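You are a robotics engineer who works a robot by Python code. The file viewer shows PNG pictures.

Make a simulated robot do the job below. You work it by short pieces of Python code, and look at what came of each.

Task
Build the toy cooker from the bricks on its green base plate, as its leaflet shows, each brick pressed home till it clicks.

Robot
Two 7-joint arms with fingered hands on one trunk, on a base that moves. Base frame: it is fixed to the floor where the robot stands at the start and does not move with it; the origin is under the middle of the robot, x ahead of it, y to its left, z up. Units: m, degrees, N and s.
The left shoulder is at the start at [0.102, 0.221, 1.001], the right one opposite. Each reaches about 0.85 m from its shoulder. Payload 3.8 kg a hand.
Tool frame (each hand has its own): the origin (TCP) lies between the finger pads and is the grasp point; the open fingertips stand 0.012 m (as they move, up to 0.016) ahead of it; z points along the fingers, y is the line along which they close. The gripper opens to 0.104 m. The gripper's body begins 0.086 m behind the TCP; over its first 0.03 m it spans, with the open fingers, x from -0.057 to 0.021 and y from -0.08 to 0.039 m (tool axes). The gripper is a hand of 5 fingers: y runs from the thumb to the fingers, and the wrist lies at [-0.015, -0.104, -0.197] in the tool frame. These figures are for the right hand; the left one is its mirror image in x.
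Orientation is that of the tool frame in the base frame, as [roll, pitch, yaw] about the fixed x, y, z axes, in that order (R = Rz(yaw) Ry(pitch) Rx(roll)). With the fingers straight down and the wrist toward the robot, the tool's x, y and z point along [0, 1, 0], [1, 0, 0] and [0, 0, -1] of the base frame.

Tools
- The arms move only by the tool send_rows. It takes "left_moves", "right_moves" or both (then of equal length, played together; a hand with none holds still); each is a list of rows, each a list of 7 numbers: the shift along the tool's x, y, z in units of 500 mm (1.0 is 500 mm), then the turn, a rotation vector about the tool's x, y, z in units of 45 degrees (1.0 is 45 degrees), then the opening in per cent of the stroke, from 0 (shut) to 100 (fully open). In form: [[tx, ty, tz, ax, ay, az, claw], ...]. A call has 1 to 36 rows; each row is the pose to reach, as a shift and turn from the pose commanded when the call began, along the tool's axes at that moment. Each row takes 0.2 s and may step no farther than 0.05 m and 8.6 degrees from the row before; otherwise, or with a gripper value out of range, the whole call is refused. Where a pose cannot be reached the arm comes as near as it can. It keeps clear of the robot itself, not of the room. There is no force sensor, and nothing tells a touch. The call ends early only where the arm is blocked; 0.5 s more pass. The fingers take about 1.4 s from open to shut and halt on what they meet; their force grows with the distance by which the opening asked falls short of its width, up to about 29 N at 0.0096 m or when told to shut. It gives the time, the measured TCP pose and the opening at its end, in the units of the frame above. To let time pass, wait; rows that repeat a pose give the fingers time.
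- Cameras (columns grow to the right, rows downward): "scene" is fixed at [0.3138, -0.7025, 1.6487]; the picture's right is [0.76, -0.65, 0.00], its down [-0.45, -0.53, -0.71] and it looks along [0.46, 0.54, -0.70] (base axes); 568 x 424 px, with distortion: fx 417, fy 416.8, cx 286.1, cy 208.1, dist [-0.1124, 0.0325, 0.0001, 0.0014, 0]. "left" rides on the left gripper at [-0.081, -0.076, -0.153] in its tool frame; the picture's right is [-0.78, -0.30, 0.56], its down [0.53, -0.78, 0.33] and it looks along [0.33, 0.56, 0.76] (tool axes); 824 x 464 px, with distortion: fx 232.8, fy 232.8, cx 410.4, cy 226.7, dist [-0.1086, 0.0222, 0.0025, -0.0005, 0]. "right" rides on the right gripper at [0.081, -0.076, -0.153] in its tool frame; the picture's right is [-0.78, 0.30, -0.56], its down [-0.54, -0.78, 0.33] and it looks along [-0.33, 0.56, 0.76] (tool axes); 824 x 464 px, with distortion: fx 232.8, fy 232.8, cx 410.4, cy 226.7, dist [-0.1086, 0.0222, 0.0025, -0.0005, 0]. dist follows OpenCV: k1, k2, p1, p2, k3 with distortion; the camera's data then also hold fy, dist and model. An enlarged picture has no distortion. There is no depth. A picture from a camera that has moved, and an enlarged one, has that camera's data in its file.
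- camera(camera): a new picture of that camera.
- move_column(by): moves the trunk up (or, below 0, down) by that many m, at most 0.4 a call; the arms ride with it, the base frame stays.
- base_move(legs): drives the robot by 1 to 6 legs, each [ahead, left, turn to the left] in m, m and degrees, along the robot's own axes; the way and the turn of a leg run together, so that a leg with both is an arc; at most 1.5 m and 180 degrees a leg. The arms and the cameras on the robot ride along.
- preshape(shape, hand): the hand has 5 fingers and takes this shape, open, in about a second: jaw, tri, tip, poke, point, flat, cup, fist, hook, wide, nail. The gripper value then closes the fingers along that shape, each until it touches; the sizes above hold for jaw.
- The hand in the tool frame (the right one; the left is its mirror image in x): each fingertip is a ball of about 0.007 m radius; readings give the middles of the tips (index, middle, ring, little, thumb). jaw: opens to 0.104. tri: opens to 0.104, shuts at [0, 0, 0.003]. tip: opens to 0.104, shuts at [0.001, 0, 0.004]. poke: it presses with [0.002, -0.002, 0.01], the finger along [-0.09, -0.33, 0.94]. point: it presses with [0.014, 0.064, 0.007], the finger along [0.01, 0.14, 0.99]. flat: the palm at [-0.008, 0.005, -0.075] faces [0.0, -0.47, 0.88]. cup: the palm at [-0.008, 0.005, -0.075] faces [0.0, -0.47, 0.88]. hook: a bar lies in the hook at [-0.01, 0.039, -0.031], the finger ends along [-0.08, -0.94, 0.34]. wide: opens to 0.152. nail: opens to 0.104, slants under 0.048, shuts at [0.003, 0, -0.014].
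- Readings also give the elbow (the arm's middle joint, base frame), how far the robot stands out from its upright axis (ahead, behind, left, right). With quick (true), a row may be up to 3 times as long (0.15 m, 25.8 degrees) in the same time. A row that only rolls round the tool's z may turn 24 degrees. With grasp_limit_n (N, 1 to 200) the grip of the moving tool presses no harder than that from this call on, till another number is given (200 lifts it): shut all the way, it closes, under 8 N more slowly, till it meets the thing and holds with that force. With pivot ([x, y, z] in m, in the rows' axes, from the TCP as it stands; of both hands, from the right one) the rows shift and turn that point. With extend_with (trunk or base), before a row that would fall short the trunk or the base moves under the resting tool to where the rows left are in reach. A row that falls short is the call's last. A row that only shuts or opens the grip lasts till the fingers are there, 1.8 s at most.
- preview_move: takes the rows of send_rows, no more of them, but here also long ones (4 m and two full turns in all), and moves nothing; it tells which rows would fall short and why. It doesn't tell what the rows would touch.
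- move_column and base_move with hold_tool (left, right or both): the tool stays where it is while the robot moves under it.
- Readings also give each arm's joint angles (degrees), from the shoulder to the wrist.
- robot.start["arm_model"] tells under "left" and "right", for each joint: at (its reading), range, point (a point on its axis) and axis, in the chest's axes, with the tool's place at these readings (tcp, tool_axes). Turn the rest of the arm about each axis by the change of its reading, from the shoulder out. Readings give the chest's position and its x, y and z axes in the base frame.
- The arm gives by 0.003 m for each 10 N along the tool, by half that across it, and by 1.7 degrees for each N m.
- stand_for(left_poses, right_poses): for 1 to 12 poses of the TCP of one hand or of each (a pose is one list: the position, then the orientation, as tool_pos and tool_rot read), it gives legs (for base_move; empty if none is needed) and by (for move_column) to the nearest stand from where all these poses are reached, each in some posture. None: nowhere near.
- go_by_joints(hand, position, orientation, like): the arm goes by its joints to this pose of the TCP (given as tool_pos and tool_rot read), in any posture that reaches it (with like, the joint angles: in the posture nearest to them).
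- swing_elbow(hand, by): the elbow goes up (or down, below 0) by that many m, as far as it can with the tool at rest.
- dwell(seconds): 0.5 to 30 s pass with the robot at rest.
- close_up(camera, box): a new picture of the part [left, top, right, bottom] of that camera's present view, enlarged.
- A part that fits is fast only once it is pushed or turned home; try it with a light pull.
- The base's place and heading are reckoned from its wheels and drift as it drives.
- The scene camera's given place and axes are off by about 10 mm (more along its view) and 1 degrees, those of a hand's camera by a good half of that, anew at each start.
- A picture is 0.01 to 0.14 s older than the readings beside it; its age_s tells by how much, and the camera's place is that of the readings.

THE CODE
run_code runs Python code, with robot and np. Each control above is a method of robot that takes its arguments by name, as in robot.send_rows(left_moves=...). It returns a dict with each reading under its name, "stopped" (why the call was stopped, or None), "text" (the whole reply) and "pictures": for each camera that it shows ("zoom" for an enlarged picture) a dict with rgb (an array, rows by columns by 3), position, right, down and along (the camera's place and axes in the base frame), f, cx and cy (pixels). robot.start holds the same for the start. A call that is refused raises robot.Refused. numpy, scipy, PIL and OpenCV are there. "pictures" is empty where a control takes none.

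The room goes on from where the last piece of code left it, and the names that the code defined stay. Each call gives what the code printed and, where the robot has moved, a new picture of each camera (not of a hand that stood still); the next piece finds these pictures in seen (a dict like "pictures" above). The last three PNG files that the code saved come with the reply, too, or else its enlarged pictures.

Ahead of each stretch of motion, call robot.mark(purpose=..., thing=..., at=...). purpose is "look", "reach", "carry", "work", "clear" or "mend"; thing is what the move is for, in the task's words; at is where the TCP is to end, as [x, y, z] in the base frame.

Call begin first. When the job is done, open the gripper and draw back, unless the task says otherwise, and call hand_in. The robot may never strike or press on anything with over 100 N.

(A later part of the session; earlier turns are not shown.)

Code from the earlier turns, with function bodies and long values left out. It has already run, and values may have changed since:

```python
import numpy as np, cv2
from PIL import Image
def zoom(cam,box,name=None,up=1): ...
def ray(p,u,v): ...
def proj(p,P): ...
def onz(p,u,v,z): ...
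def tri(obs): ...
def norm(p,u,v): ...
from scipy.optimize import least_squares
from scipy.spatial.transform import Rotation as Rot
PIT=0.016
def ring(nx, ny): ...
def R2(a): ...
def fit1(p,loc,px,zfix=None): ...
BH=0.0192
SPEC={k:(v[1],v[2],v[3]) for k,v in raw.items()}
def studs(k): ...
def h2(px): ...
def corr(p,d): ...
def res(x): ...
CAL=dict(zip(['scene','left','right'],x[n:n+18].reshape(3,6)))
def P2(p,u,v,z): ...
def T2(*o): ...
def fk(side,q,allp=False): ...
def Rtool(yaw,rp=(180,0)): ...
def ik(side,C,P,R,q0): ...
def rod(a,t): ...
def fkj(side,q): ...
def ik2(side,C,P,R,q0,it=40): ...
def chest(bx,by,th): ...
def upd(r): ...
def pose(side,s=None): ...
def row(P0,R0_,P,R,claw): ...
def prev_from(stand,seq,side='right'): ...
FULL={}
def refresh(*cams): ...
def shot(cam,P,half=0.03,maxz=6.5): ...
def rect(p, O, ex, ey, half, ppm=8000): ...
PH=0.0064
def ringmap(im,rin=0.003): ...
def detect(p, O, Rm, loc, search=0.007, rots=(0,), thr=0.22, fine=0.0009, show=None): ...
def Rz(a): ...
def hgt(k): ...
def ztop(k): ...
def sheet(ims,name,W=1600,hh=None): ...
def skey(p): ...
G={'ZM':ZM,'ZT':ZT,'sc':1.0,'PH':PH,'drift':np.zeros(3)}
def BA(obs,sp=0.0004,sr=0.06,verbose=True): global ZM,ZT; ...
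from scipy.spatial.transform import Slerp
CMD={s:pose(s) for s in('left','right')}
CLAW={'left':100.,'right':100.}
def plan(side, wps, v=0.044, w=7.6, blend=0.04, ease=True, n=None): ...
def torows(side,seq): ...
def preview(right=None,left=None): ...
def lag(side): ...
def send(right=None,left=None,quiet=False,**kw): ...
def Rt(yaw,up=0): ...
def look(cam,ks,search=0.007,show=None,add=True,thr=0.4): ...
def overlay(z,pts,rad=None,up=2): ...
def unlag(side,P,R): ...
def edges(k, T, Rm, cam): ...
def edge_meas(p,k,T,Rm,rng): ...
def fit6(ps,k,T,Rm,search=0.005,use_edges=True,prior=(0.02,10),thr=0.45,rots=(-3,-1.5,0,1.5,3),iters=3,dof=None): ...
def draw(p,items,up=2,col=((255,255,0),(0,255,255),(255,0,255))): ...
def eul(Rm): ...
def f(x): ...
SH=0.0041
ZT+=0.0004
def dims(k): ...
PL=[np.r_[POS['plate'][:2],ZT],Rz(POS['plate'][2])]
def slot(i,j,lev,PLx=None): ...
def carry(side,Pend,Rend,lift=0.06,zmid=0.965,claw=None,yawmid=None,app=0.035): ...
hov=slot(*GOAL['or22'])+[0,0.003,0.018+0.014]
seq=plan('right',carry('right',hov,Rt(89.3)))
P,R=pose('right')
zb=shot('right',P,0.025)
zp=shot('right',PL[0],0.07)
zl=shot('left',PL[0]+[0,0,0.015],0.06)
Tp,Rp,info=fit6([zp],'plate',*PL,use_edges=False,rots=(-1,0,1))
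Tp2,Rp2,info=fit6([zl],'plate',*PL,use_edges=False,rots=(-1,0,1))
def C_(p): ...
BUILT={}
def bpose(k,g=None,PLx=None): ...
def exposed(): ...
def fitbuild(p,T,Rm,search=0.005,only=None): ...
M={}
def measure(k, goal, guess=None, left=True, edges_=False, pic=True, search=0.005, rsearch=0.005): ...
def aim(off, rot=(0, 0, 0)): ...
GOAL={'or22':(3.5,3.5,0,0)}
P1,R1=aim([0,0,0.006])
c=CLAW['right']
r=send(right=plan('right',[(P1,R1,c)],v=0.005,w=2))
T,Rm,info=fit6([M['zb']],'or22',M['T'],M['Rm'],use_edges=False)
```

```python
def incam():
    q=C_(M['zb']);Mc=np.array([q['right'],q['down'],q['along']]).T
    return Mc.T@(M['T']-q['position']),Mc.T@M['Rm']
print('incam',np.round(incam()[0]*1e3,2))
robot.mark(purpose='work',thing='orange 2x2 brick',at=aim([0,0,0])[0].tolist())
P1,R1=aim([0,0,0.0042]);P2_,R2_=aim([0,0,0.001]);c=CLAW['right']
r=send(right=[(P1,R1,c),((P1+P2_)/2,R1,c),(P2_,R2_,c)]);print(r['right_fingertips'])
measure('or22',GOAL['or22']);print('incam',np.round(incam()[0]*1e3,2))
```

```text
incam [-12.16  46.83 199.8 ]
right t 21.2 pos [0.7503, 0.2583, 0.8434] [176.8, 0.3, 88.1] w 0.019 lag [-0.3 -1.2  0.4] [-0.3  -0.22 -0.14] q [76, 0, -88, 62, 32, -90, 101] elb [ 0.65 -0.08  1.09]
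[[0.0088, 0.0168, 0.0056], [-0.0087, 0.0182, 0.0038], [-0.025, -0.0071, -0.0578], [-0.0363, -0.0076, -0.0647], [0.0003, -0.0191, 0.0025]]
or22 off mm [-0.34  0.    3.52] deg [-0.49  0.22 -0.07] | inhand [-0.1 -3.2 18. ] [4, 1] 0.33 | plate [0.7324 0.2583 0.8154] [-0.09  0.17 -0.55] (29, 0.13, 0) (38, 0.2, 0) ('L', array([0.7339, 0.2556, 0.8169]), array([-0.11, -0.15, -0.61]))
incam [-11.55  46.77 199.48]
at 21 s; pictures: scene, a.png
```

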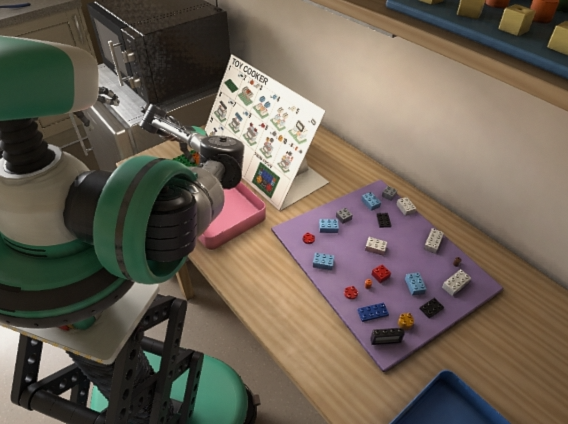

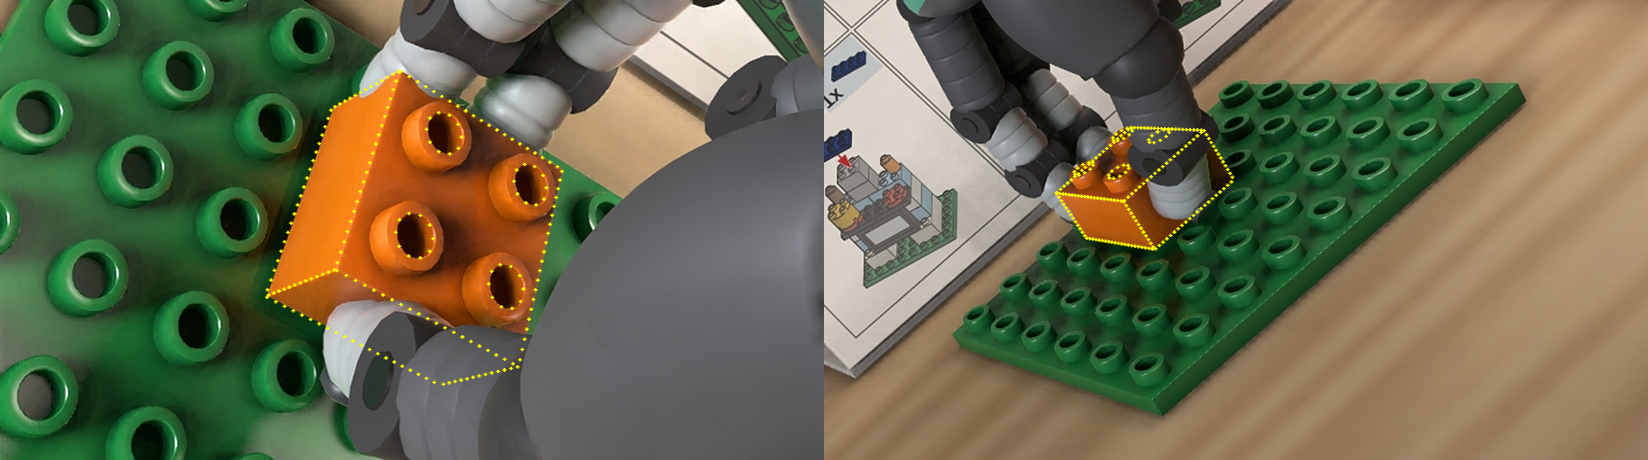

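```python
Pc,Rc=CMD['right'];c=CLAW['right']
r=send(right=[(Pc+[0.0002,0,-0.002],Rc,c),(Pc+[0.0003,0,-0.004],Rc,c)]);print(r['right_fingertips'])
measure('or22',GOAL['or22']);print('incam',np.round(incam()[0]*1e3,2))
```

```text
right t 22.1 pos [0.7493, 0.2599, 0.8446] [177.4, 0.0, 88.3] w 0.019 lag [-1.6  0.4  5.6] [0.01 0.37 0.06] q [76, 0, -87, 62, 32, -90, 101] elb [ 0.65 -0.08  1.09]
[[0.0081, 0.0173, 0.0032], [-0.0087, 0.0182, 0.0038], [-0.0251, -0.0057, -0.0587], [-0.0363, -0.0076, -0.0647], [-0.0008, -0.0192, 0.0032]]
or22 off mm [-0.35  0.09  3.5 ] deg [-0.77  0.01 -0.08] | inhand [-4.  -2.1 18.6] [4, 2] 0.55 | plate [0.7322 0.256  0.816 ] [-0.03  0.05 -0.54] (28, 0.13, 0) (38, 0.18, 0) ('L', array([0.7328, 0.2564, 0.8169]), array([-0.06, -0.05, -0.62]))
incam [-10.71  47.08 199.55]
at 22 s; pictures: scene, a.png
```

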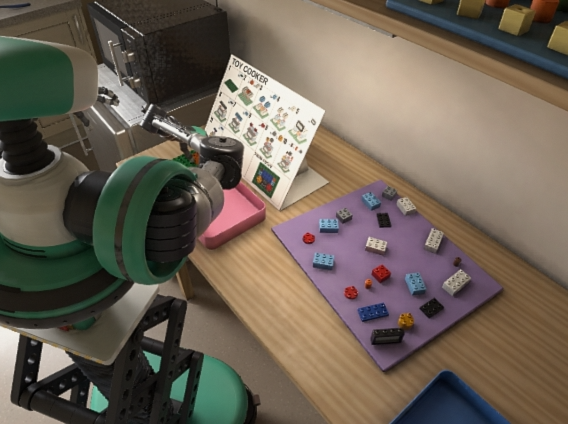

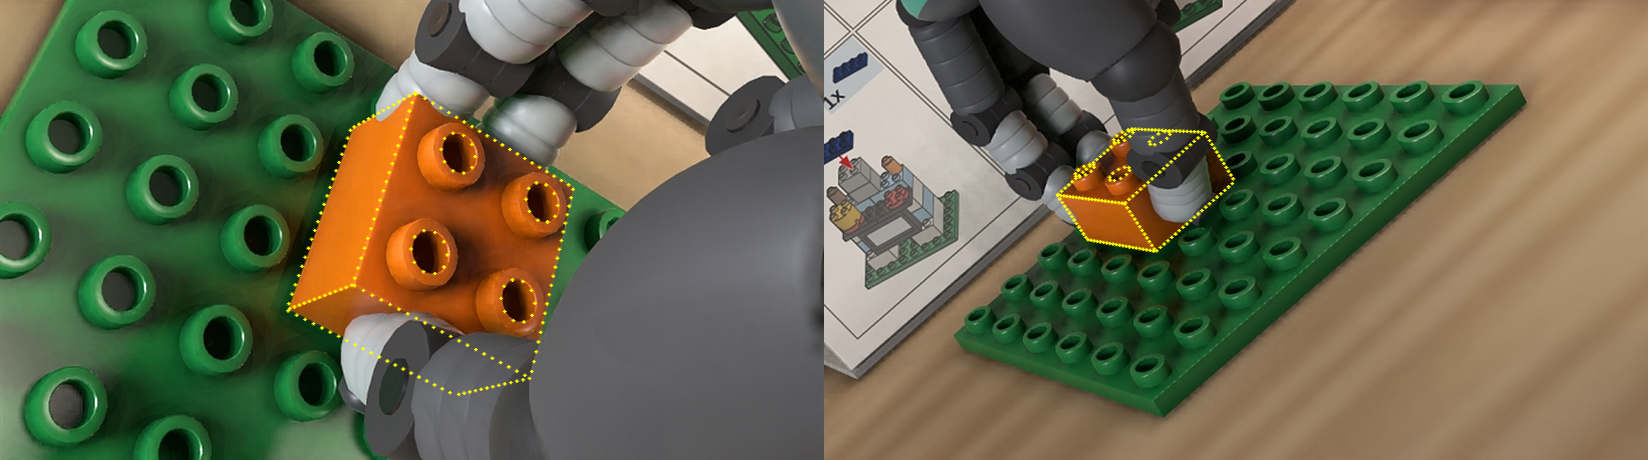

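```python
Pc,Rc=CMD['right'];c=CLAW['right']
r=send(right=[(Pc+[0.0001,0,-0.002],Rc,c),(Pc+[0.0002,0,-0.004],Rc,c)]);print(r['right_fingertips'])
measure('or22',GOAL['or22']);print('incam',np.round(incam()[0]*1e3,2))
```

```text
right t 23.0 pos [0.7494, 0.2604, 0.8444] [177.5, -0.3, 88.2] w 0.0196 lag [-1.7  0.9  9.4] [ 0.32  0.46 -0.04] q [76, -1, -87, 61, 32, -90, 100] elb [ 0.65 -0.08  1.08]
[[0.009, 0.0164, 0.0036], [-0.0087, 0.0182, 0.0038], [-0.0252, -0.0051, -0.0634], [-0.0361, -0.007, -0.0679], [-0.0008, -0.0192, 0.0032]]
or22 off mm [-0.53  0.17  3.63] deg [-1.18 -0.21 -0.03] | inhand [-4.1 -2.3 18.4] [4, 2] 0.52 | plate [0.7323 0.2564 0.8159] [-0.07  0.17 -0.52] (28, 0.14, 0) (38, 0.17, 0) ('L', array([0.7335, 0.2565, 0.8175]), array([-0.17, -0.1 , -0.68]))
incam [-10.12  47.22 199.18]
at 23 s; pictures: scene, a.png
```

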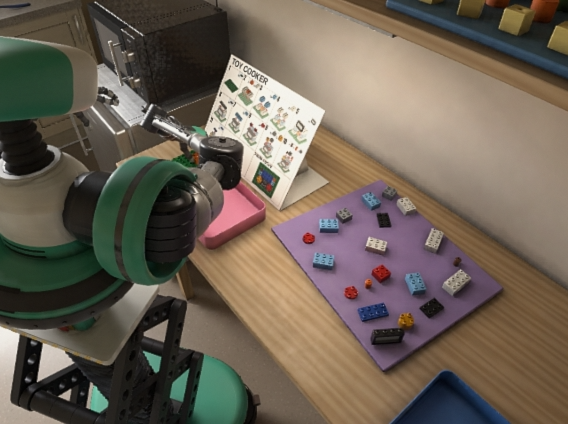

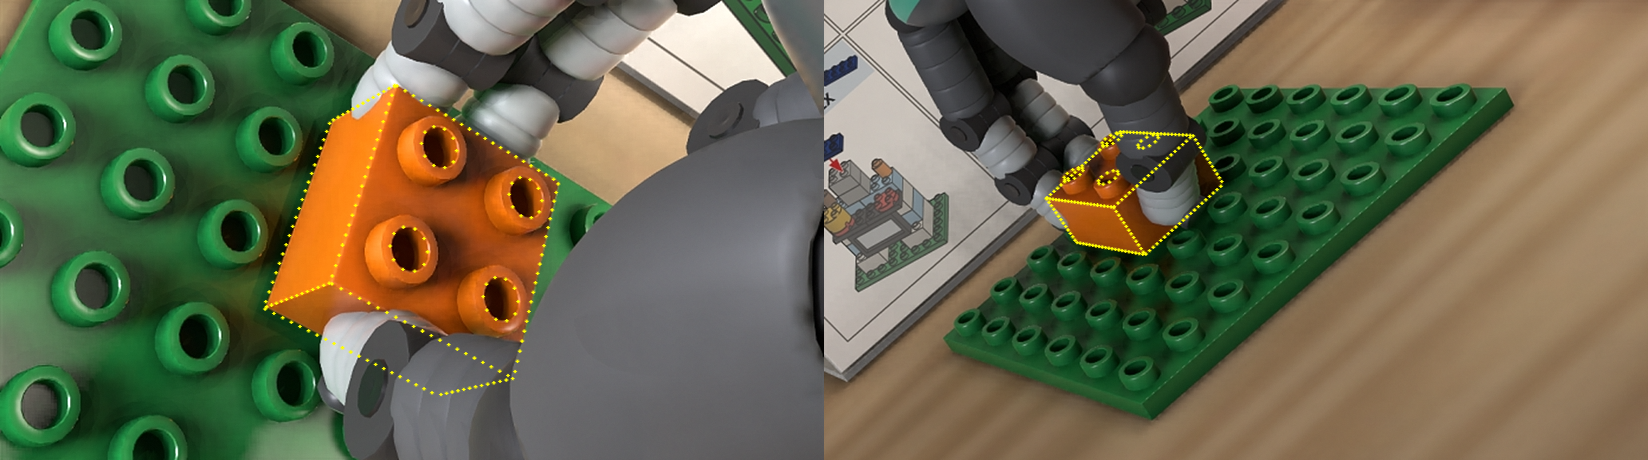

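```python
Pc,Rc=CMD['right'];c=CLAW['right']
r=send(right=[(Pc+[0.0008,0,0.003],Rc,c),(Pc+[0.0016,-0.0003,0.004],Rc,c)]);print(r['right_fingertips'])
measure('or22',GOAL['or22']);print('incam',np.round(incam()[0]*1e3,2))
```

```text
right t 23.9 pos [0.7506, 0.2611, 0.8447] [177.4, 0.0, 88.3] w 0.0197 lag [-2.1  1.9  5.7] [0.01 0.37 0.06] q [76, 0, -87, 62, 32, -90, 100] elb [ 0.64 -0.08  1.09]
[[0.0087, 0.0161, 0.0038], [-0.008, 0.0167, 0.0038], [-0.0252, -0.0051, -0.0634], [-0.0358, -0.006, -0.0683], [-0.001, -0.0201, 0.0026]]
or22 off mm [-0.37  0.07  3.46] deg [-1.35 -0.33  0.05] | inhand [-5.9 -2.8 17.6] [4, 2] 0.54 | plate [0.7328 0.2554 0.8171] [-0.1   0.16 -0.55] (29, 0.13, 0) (39, 0.19, 0) ('L', array([0.7321, 0.2555, 0.8166]), array([-0.1 , -0.03, -0.62]))
incam [-10.55  47.77 199.02]
at 24 s; pictures: scene, a.png
```

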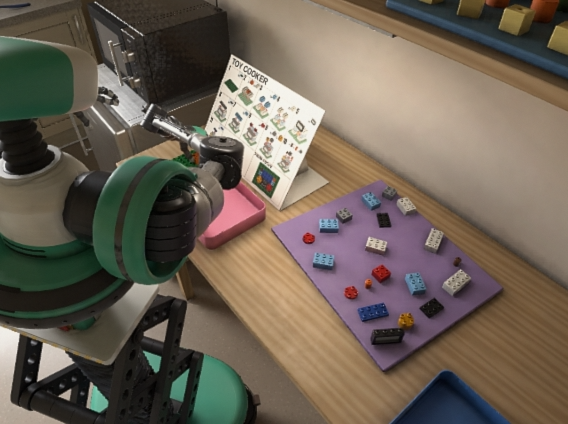

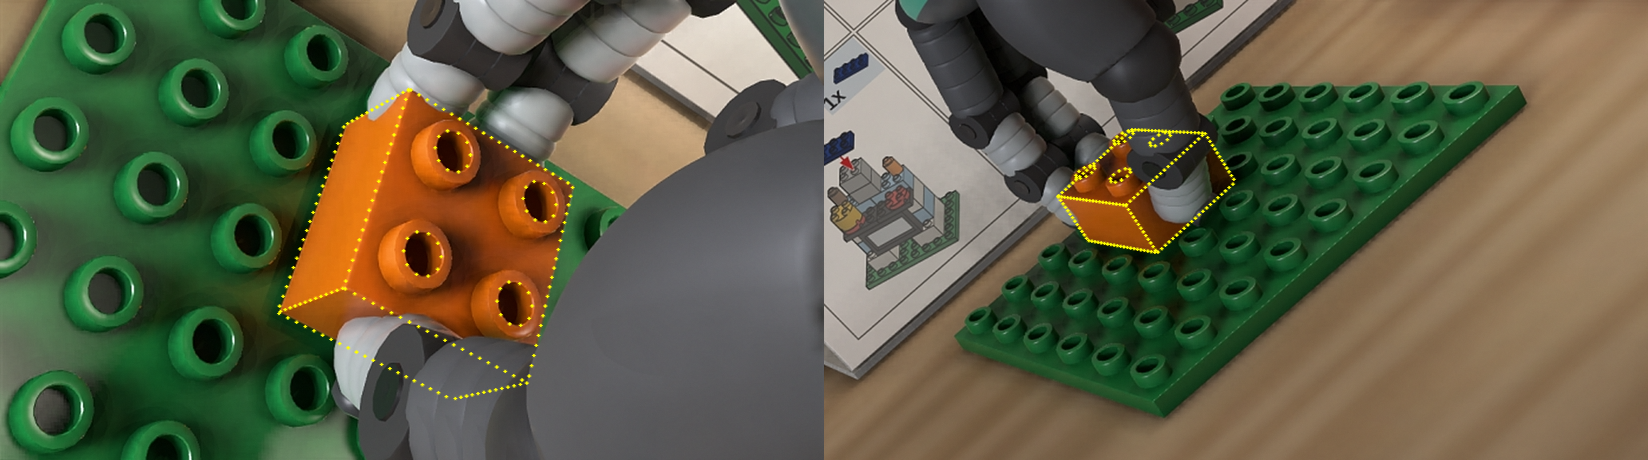

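```python
z1=shot('left',M['T']+[0,0,0.008],0.02,maxz=7);z1['fix']=M['zl']['fix']
z2=shot('right',M['T']+[0,0,0.008],0.02,maxz=7)
Image.fromarray(draw(z1,[],2)).save('a.png');Image.fromarray(draw(z1,[('or22',M['Tg'],M['Rg']),('or22',M['T'],M['Rm'])],2)).save('b.png')
Image.fromarray(draw(z2,[('or22',M['Tg'],M['Rg'])],2)).save('c.png')
print(z1['f'],z2['f'])
print(fit6([z2],'or22',M['T'],M['Rm'],use_edges=False)[0]-M['Tg'])
```

```text
2329.8 1564.8
[-0.00019094 -0.00020378  0.00327264]
at 24 s; pictures: a.png, b.png, c.png
```

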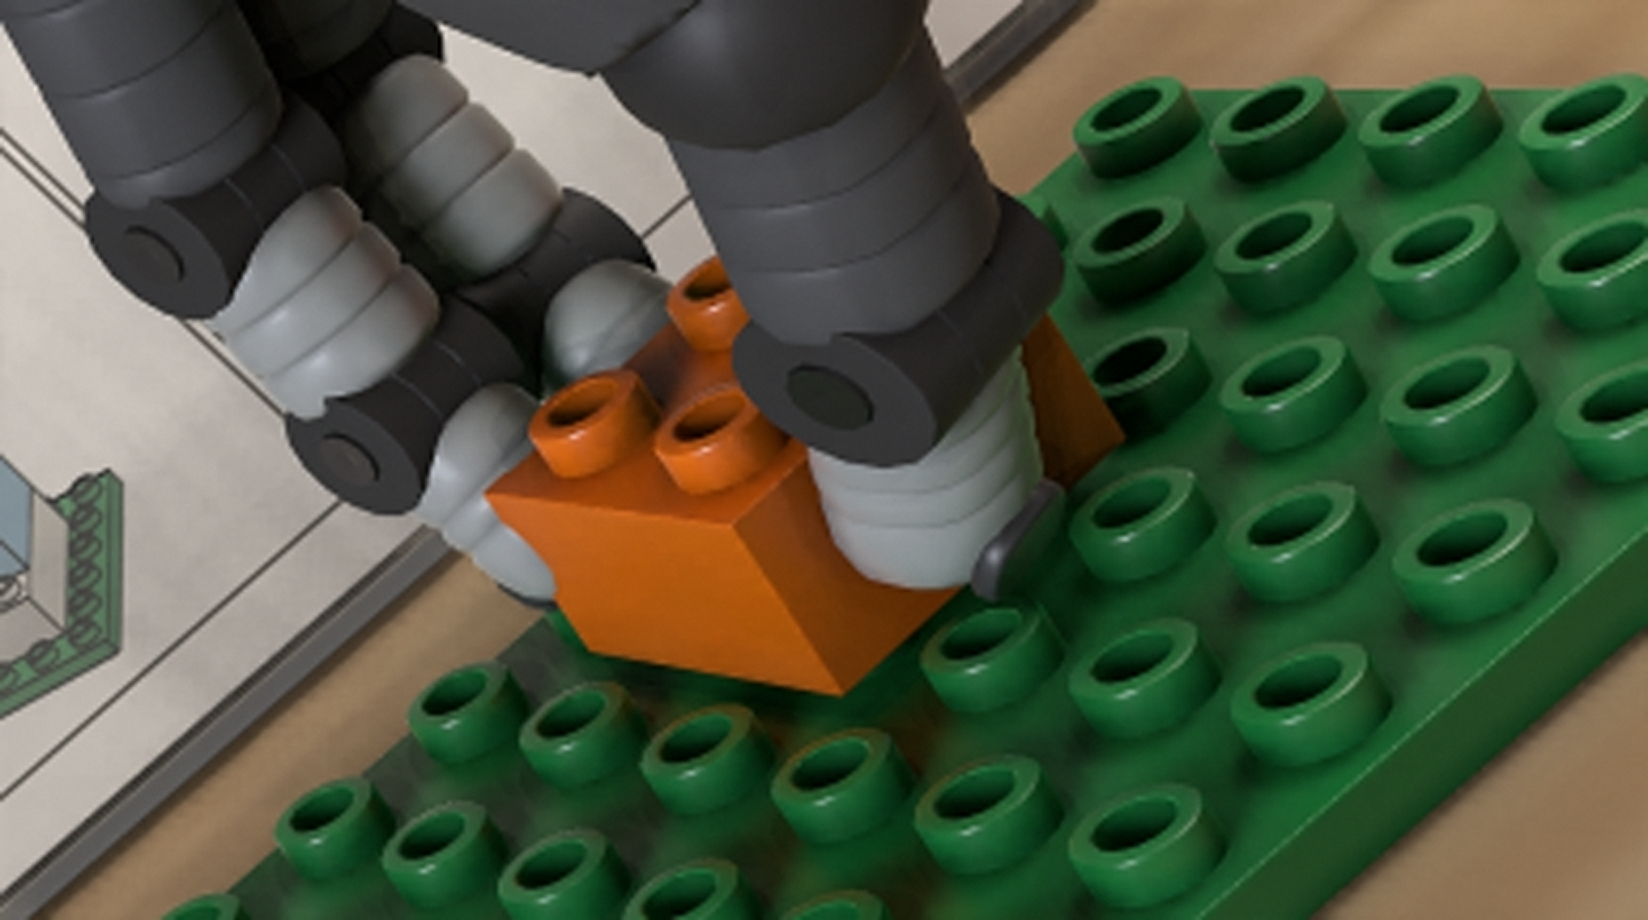

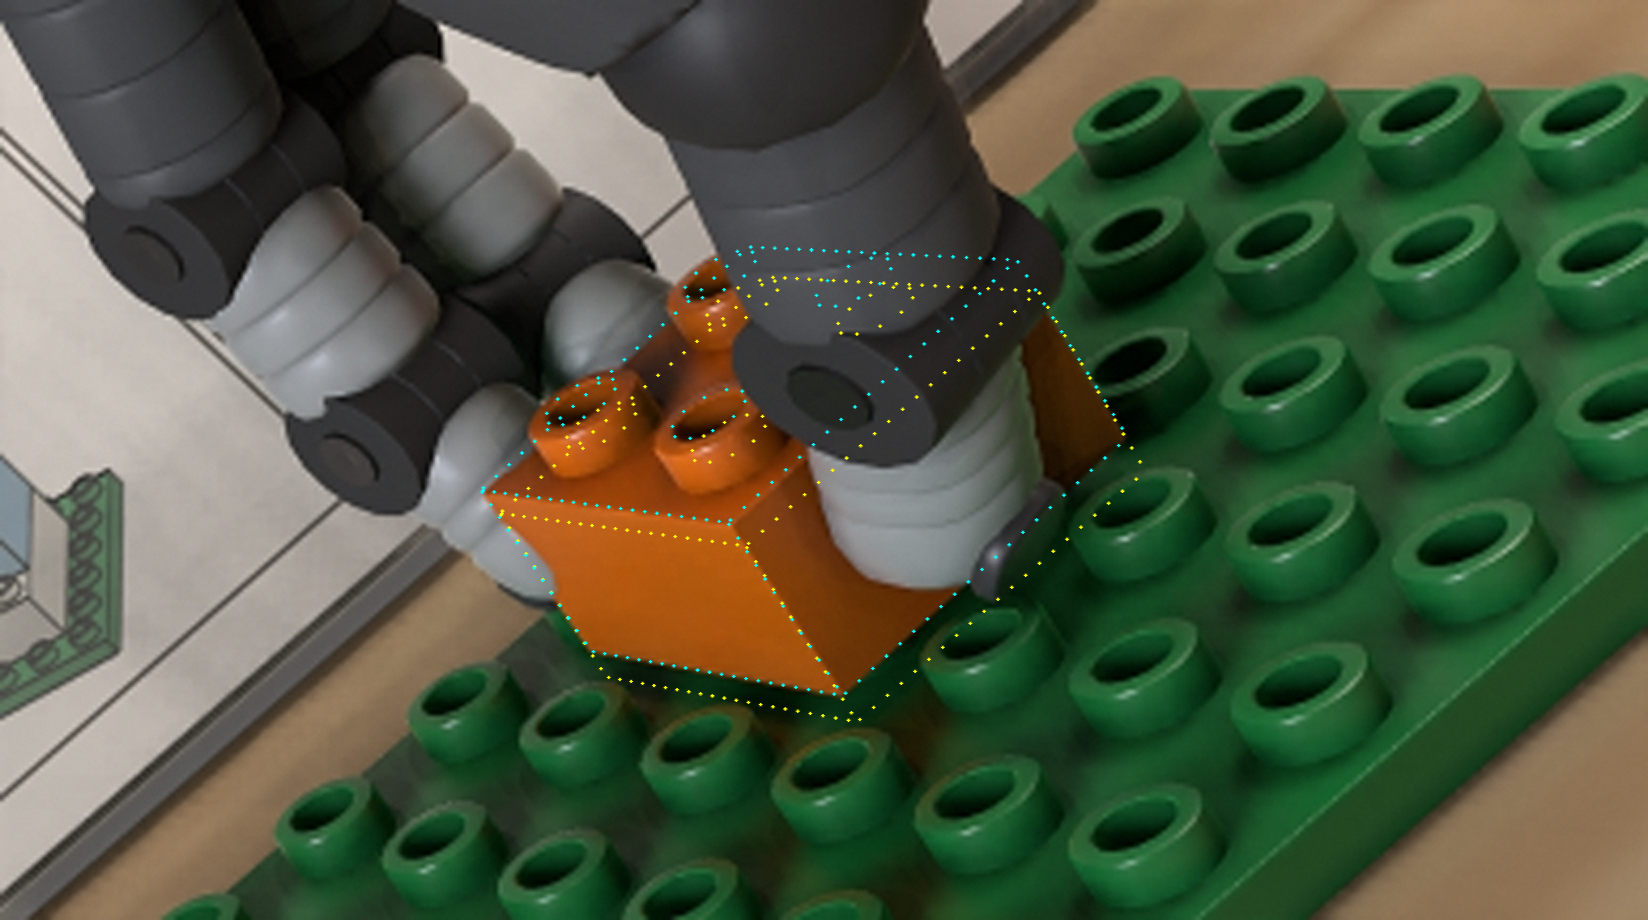

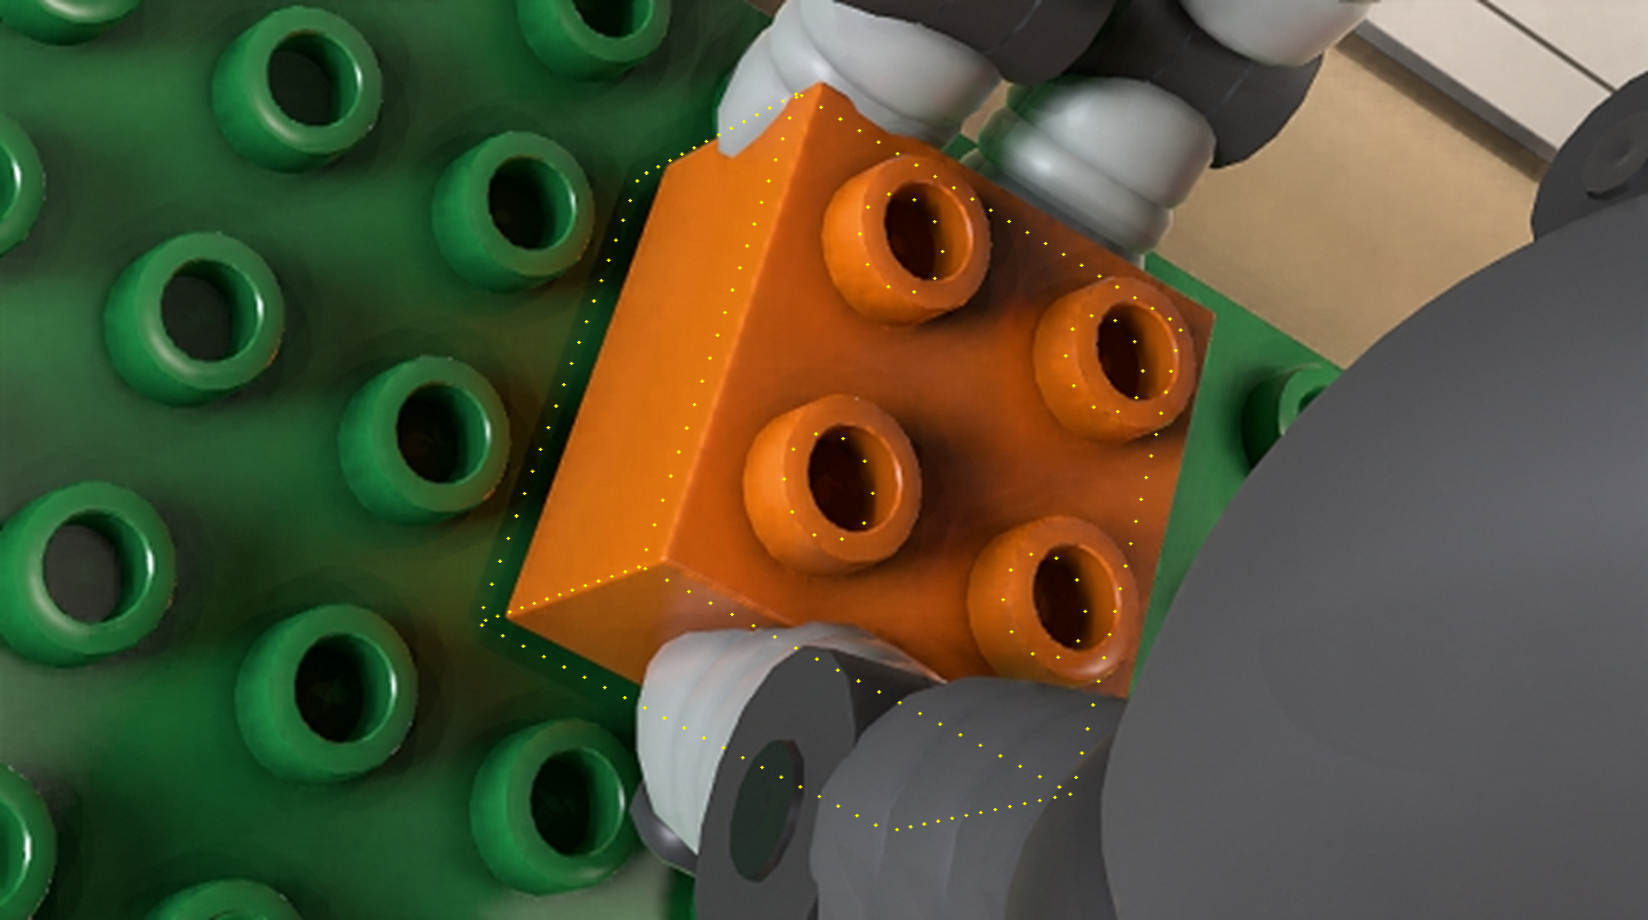

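```python
Pc,Rc=CMD['right'];c=CLAW['right']
dR=Rot.from_euler('x',1.0,degrees=True).as_matrix();P,R=pose('right');sh=(M['T']+dR@(P-M['T']))-P
r=send(right=[(Pc+sh+[-0.0008,0.0003,-0.003],dR@Rc,c),(Pc+sh+[-0.001,0.0005,-0.0055],dR@Rc,c),(Pc+sh+[-0.001,0.0005,-0.008],dR@Rc,c)]);print(r['right_fingertips'])
measure('or22',GOAL['or22']);print('incam',np.round(incam()[0]*1e3,2))
```

```text
right t 25.0 pos [0.7501, 0.2603, 0.8434] [177.5, -1.4, 88.3] w 0.0205 lag [-1.6  0.9 12.3] [0.42 0.43 0.07] q [75, 0, -87, 63, 31, -89, 101] elb [ 0.65 -0.08  1.08]
[[0.0086, 0.0168, 0.004], [-0.0093, 0.0175, 0.0041], [-0.0251, -0.0048, -0.0653], [-0.0371, -0.005, -0.0697], [-0.002, -0.0191, 0.003]]
or22 off mm [-0.52  0.19  3.69] deg [-1.25 -0.36  0.11] | inhand [-2.4 -2.9 16.5] [4, 2] 0.64 | plate [0.7323 0.2583 0.8167] [-0.08  0.17 -0.47] (27, 0.12, 0) (38, 0.19, 0) ('L', array([0.7338, 0.2557, 0.8179]), array([-0.2 , -0.08, -0.67]))
incam [ -9.3   47.08 199.28]
at 25 s; pictures: scene, a.png
```

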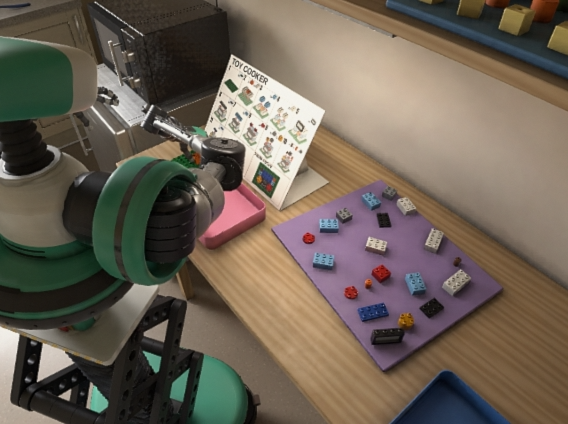

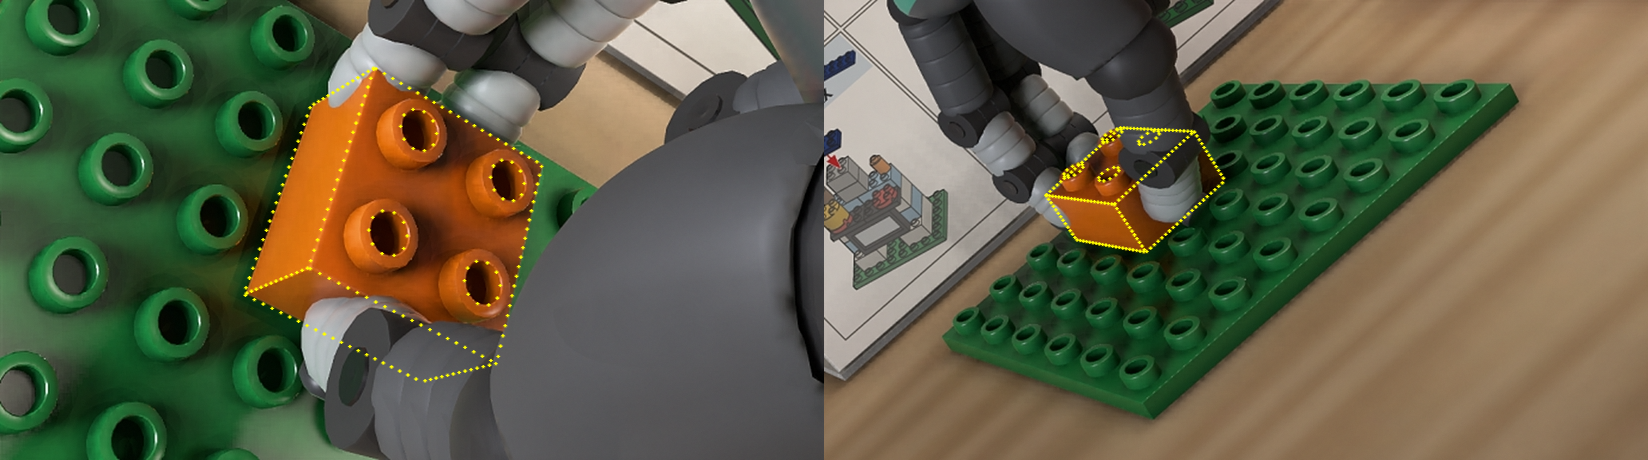

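```python
Pc,Rc=CMD['right'];c=CLAW['right']
r=send(right=[(Pc+[0,0,-0.0025],Rc,c),(Pc+[0,0,-0.005],Rc,c)]);print(r['text'])
measure('or22',GOAL['or22']);print('incam',np.round(incam()[0]*1e3,2))
```

```text
right t 25.9 pos [0.7497, 0.2602, 0.843] [177.5, -1.5, 88.6] w 0.0216 lag [-2.   0.8 16.9] [0.52 0.43 0.37] q [75, 0, -86, 62, 31, -89, 101] elb [ 0.65 -0.08  1.08]
time: 25.9
left_tool_pos: [0.5628, 0.4826, 0.9674]
left_tool_rot: [144.6, -0.2, 69.9]
left_width: 0.1037
left_shape: jaw
left_fingertips: [[-0.0059, 0.058, 0.0028], [0.0117, 0.059, 0.0039], [0.028, 0.0596, -0.0002], [0.043, 0.057, -0.0192], [0.0001, -0.0585, 0.0018]]
left_joint angles: [57.4, 74.6, -62.3, 82.1, 157.5, -46.7, -88.3]
left_elbow: [0.1141, 0.3899, 1.1315]
right_tool_pos: [0.7497, 0.2602, 0.843]
right_tool_rot: [177.5, -1.5, 88.6]
right_width: 0.0216
right_shape: tri
right_fingertips: [[0.0089, 0.0179, 0.0049], [-0.0093, 0.0175, 0.0041], [-0.0247, -0.0054, -0.0652], [-0.0371, -0.005, -0.0697], [-0.0021, -0.0183, 0.0022]]
right_joint angles: [74.9, 0.3, -86.5, 62.5, 30.8, -88.7, 101.3]
right_elbow: [0.6462, -0.0799, 1.083]
right joints allow a turn about the tool's z of: [30.0, -140.0]
trunk travel left (down, up): [-0.261, 0.196]
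robot x, y, heading: [0.2785, -0.089, 33.6]
stands out: [0.632, 0.377, 0.552, 0.345]
chest position: [0.278, -0.0956, 1.1886]
chest axes: [[0.8289, 0.5507, -0.0986], [-0.5534, 0.8329, 0.0002], [0.0822, 0.0544, 0.9951]]
or22 off mm [-0.42  0.11  3.6 ] deg [-1.43 -0.32  0.12] | inhand [-4.1 -2.2 17.1] [4, 1] 0.46 | plate [0.7325 0.2567 0.8158] [-0.08  0.17 -0.6 ] (26, 0.09, 0) (38, 0.18, 0) ('L', array([0.7337, 0.2567, 0.8165]), array([-0.05, -0.11, -0.64]))
incam [ -8.96  46.6  199.33]
at 26 s; pictures: scene, a.png
```

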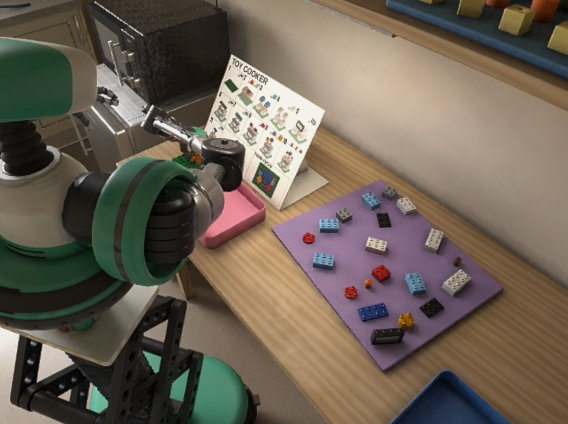

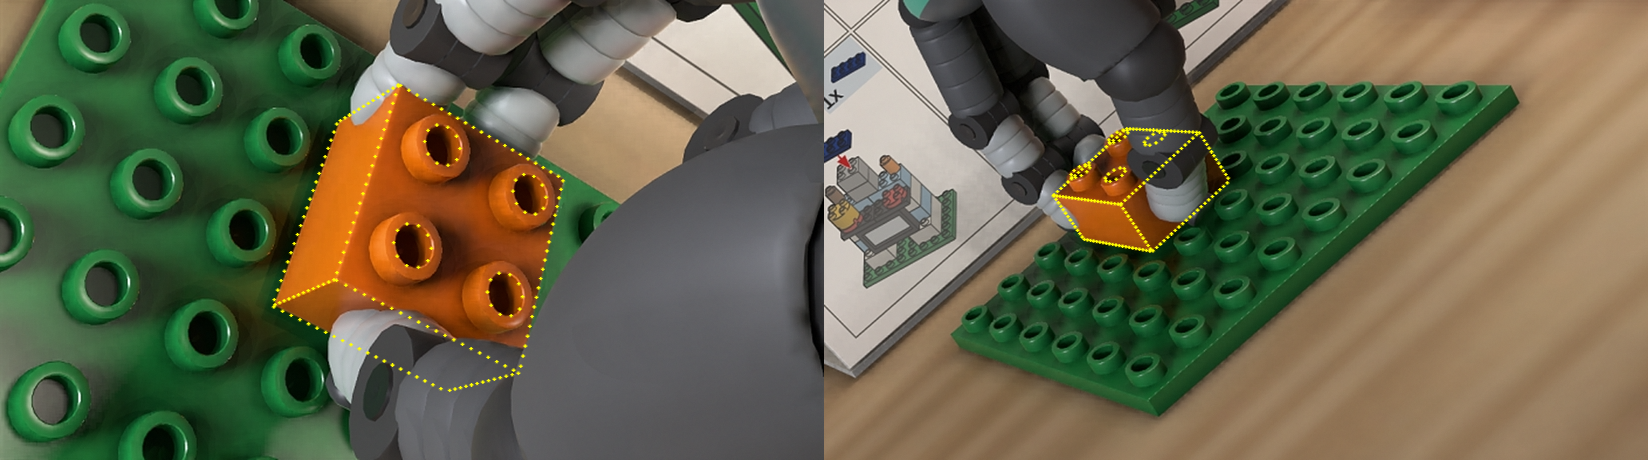

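```python
robot.mark(purpose='mend',thing='orange 2x2 brick',at=(CMD['right'][0]+[0,0,0.016]).tolist())
Pc,Rc=CMD['right'];c=CLAW['right']
r=send(right=[(Pc+[0,0,0.008],Rc,c),(Pc+[-0.0003,-0.0003,0.0158],Rc,c)]);print(r['right_fingertips'])
measure('or22',GOAL['or22']);print('incam',np.round(incam()[0]*1e3,2))
```

```text
right t 26.8 pos [0.751, 0.2593, 0.8436] [177.4, -1.1, 88.4] w 0.0188 lag [-0.4  0.2  1.7] [0.11 0.34 0.17] q [76, 1, -88, 63, 32, -89, 102] elb [ 0.65 -0.08  1.09]
[[0.0087, 0.0171, 0.0043], [-0.0084, 0.0173, 0.004], [-0.0245, -0.0039, -0.0653], [-0.0364, -0.0055, -0.0712], [-0.0007, -0.0185, 0.0028]]
or22 off mm [-0.46  0.08  3.73] deg [-1.38 -0.34 -0.03] | inhand [-2.3 -3.  17.8] [4, 2] 0.66 | plate [0.7332 0.2575 0.8156] [-0.05  0.07 -0.58] (27, 0.14, 0) (38, 0.17, 0) ('L', array([0.7335, 0.2559, 0.8168]), array([-0.08, -0.01, -0.64]))
incam [-10.39  46.97 199.05]
at 27 s; pictures: scene, a.png
```

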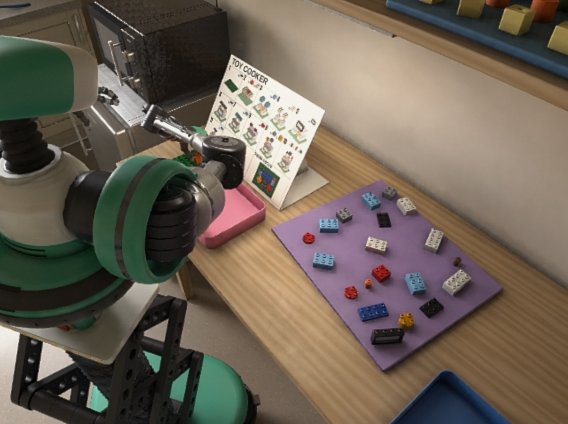

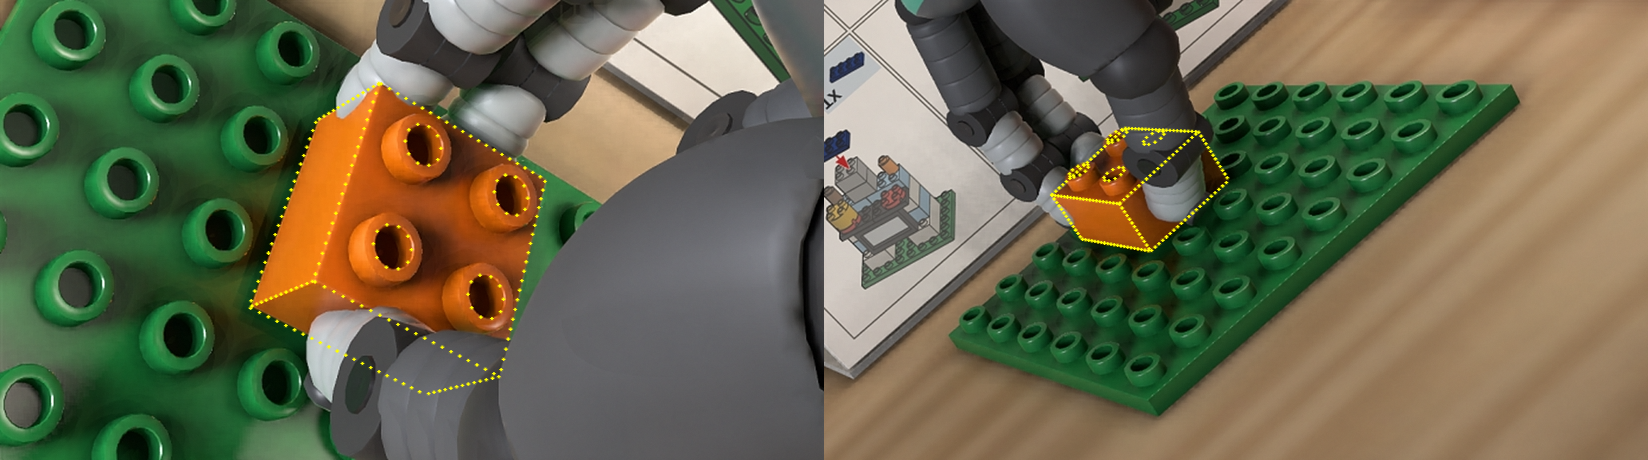

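```python
Pc,Rc=CMD['right'];c=CLAW['right']
ctr=Pc+[0.0004,-0.0001,-0.0008]
seq=[(ctr+0.0013*np.array([np.cos(t),np.sin(t),0]),Rc,c) for t in np.radians([0,-60,-120,-180,-240,-300,-360])]+[(ctr,Rc,c)]
r=send(right=seq);print(r['right_fingertips'])
measure('or22',GOAL['or22']);print('incam',np.round(incam()[0]*1e3,2))
```

```text
right t 28.9 pos [0.7508, 0.2598, 0.8438] [177.2, -1.0, 88.3] w 0.0205 lag [-1.   0.8  2.7] [0.01 0.14 0.06] q [76, 0, -88, 63, 32, -89, 102] elb [ 0.65 -0.08  1.09]
[[0.0092, 0.0179, 0.0038], [-0.0093, 0.0179, 0.004], [-0.0244, -0.0072, -0.06], [-0.0367, -0.0078, -0.0664], [-0.0007, -0.0185, 0.0028]]
or22 off mm [-0.46  0.1   3.65] deg [-1.21 -0.42 -0.05] | inhand [-1.9 -3.  17.5] [4, 1] 0.43 | plate [0.7331 0.2584 0.8162] [-0.03  0.22 -0.7 ] (27, 0.12, 0) (38, 0.19, 0) ('L', array([0.7351, 0.2554, 0.8166]), array([-0.05, -0.02, -0.91]))
incam [-10.07  46.91 199.49]
at 29 s; pictures: scene, a.png
```

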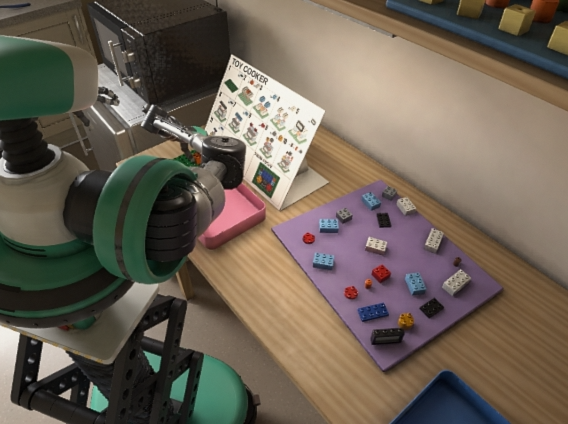

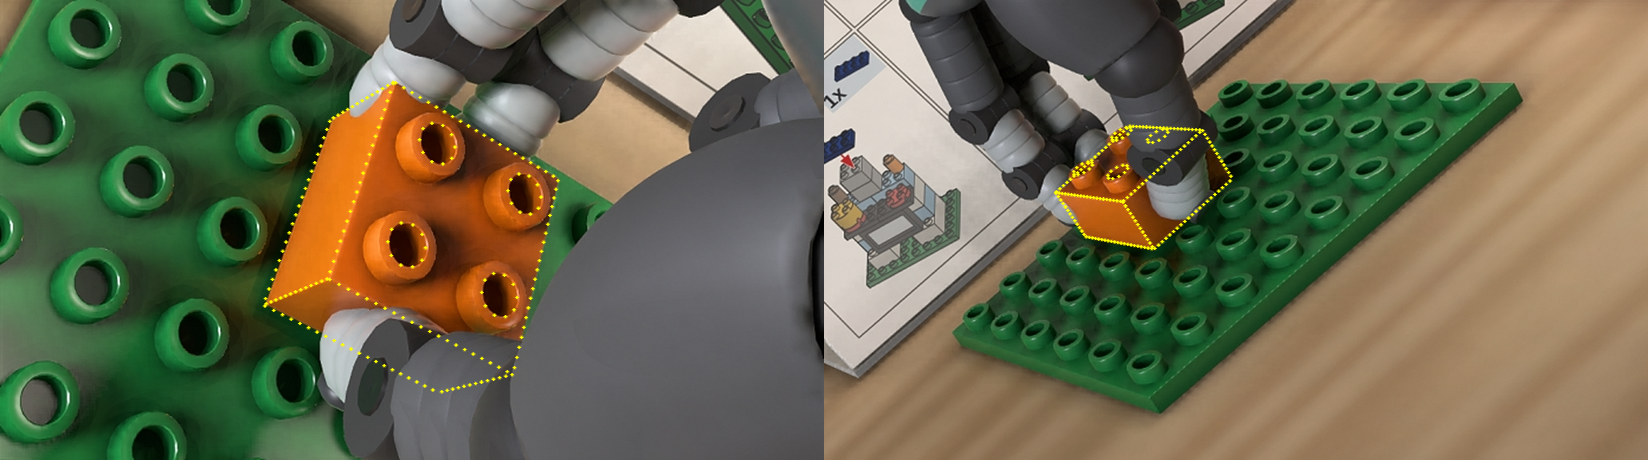

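```python
Pc,Rc=CMD['right'];c=CLAW['right']
r=send(right=[(Pc+[0,0,0.003],Rc,c),(Pc+[-0.0003,0,0.005],Rc,c)]);print(r['right_fingertips'])
measure('or22',GOAL['or22']);print('incam',np.round(incam()[0]*1e3,2))
```

```text
right t 29.8 pos [0.752, 0.2595, 0.8445] [177.2, -0.8, 88.3] w 0.0191 lag [ 0.5  0.5 -1.6] [-0.19  0.15  0.06] q [76, 1, -88, 63, 32, -90, 102] elb [ 0.65 -0.08  1.09]
[[0.0093, 0.0168, 0.0036], [-0.0078, 0.0177, 0.0042], [-0.0253, -0.0066, -0.0621], [-0.0364, -0.0065, -0.0674], [-0.0007, -0.0185, 0.0028]]
or22 off mm [-0.4   0.09  3.59] deg [-1.25 -0.65 -0.05] | inhand [-3.5 -3.4 17.4] [4, 2] 0.43 | plate [0.7339 0.2562 0.8168] [-0.01 -0.31  0.11] (26, 0.15, 0) (38, 0.19, 0) ('L', array([0.7346, 0.2552, 0.8175]), array([-0.11, -0.48, -0.04]))
incam [-10.36  47.23 199.68]
at 30 s; pictures: scene, a.png
```

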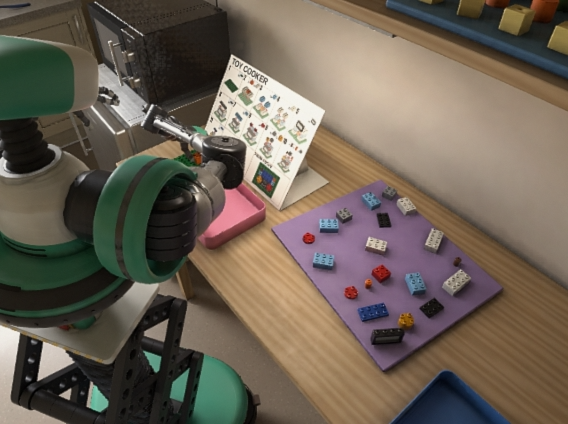

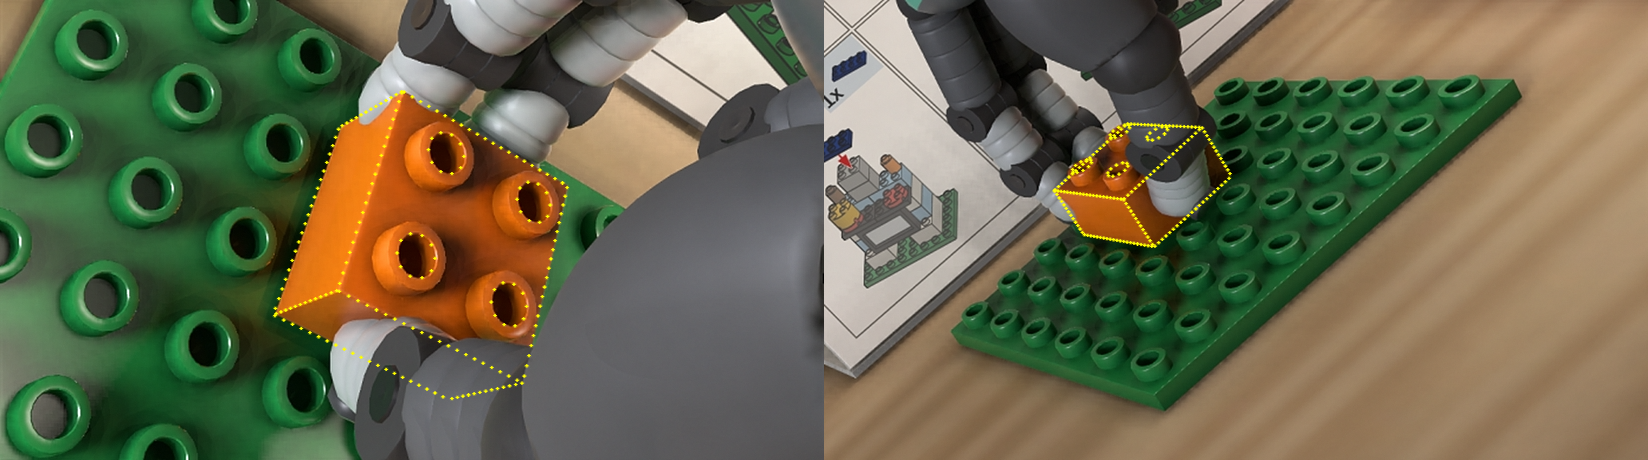

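```python
Pc,Rc=CMD['right'];c=CLAW['right']
Pd=Pc+[0,0,-0.003]
ctr=Pd+Rc@np.array([-0.0027,-0.003,0.0178])   # brick bottom centre in commanded frame
Rl=Rot.from_rotvec(np.radians([0.25,-0.1,0])).as_matrix()@Rt(89.5)
top=ctr+[-0.0012,0,BH+SH+0.011+0.005]
robot.mark(purpose='work',thing='orange 2x2 brick',at=(top-[0,0,0.008]).tolist())
r=send(right=[(Pd,Rc,c),(Pd,Rc,40),((Pd+top)/2,Slerp([0,1],Rot.from_matrix([Rc,Rl]))(0.5).as_matrix(),40),(top,Rl,38),(top,Rl,3)]);print(r['right_fingertips'])
measure('or22',GOAL['or22'],guess=(M['T'],M['Rm']))
```

```text
right t 33.5 pos [0.7474, 0.2571, 0.8629] [-180.0, -0.2, 89.3] w 0.0092 lag [-0.7  0.4 -1.5] [-0.05  0.1  -0.2 ] q [77, 2, -85, 66, 34, -92, 99] elb [ 0.66 -0.09  1.09]
[[0.0086, 0.0077, 0.0027], [-0.0093, 0.0104, 0.0036], [-0.0262, -0.0069, -0.0569], [-0.036, -0.0078, -0.0633], [0.001, -0.0128, 0.0032]]
or22 off mm [5.95 1.04 3.87] deg [-1.19 -1.05 -0.31] | inhand [-0.9  2.  36. ] [] None | plate [0.7274 0.2551 0.8167] [-0.07  0.09  0.36] (32, 0.13, 0) (32, 0.14, 0) ('L', array([0.7429, 0.2539, 0.817 ]), array([-0.09, -0.05,  0.25]))
at 33 s; pictures: scene, right, a.png
```

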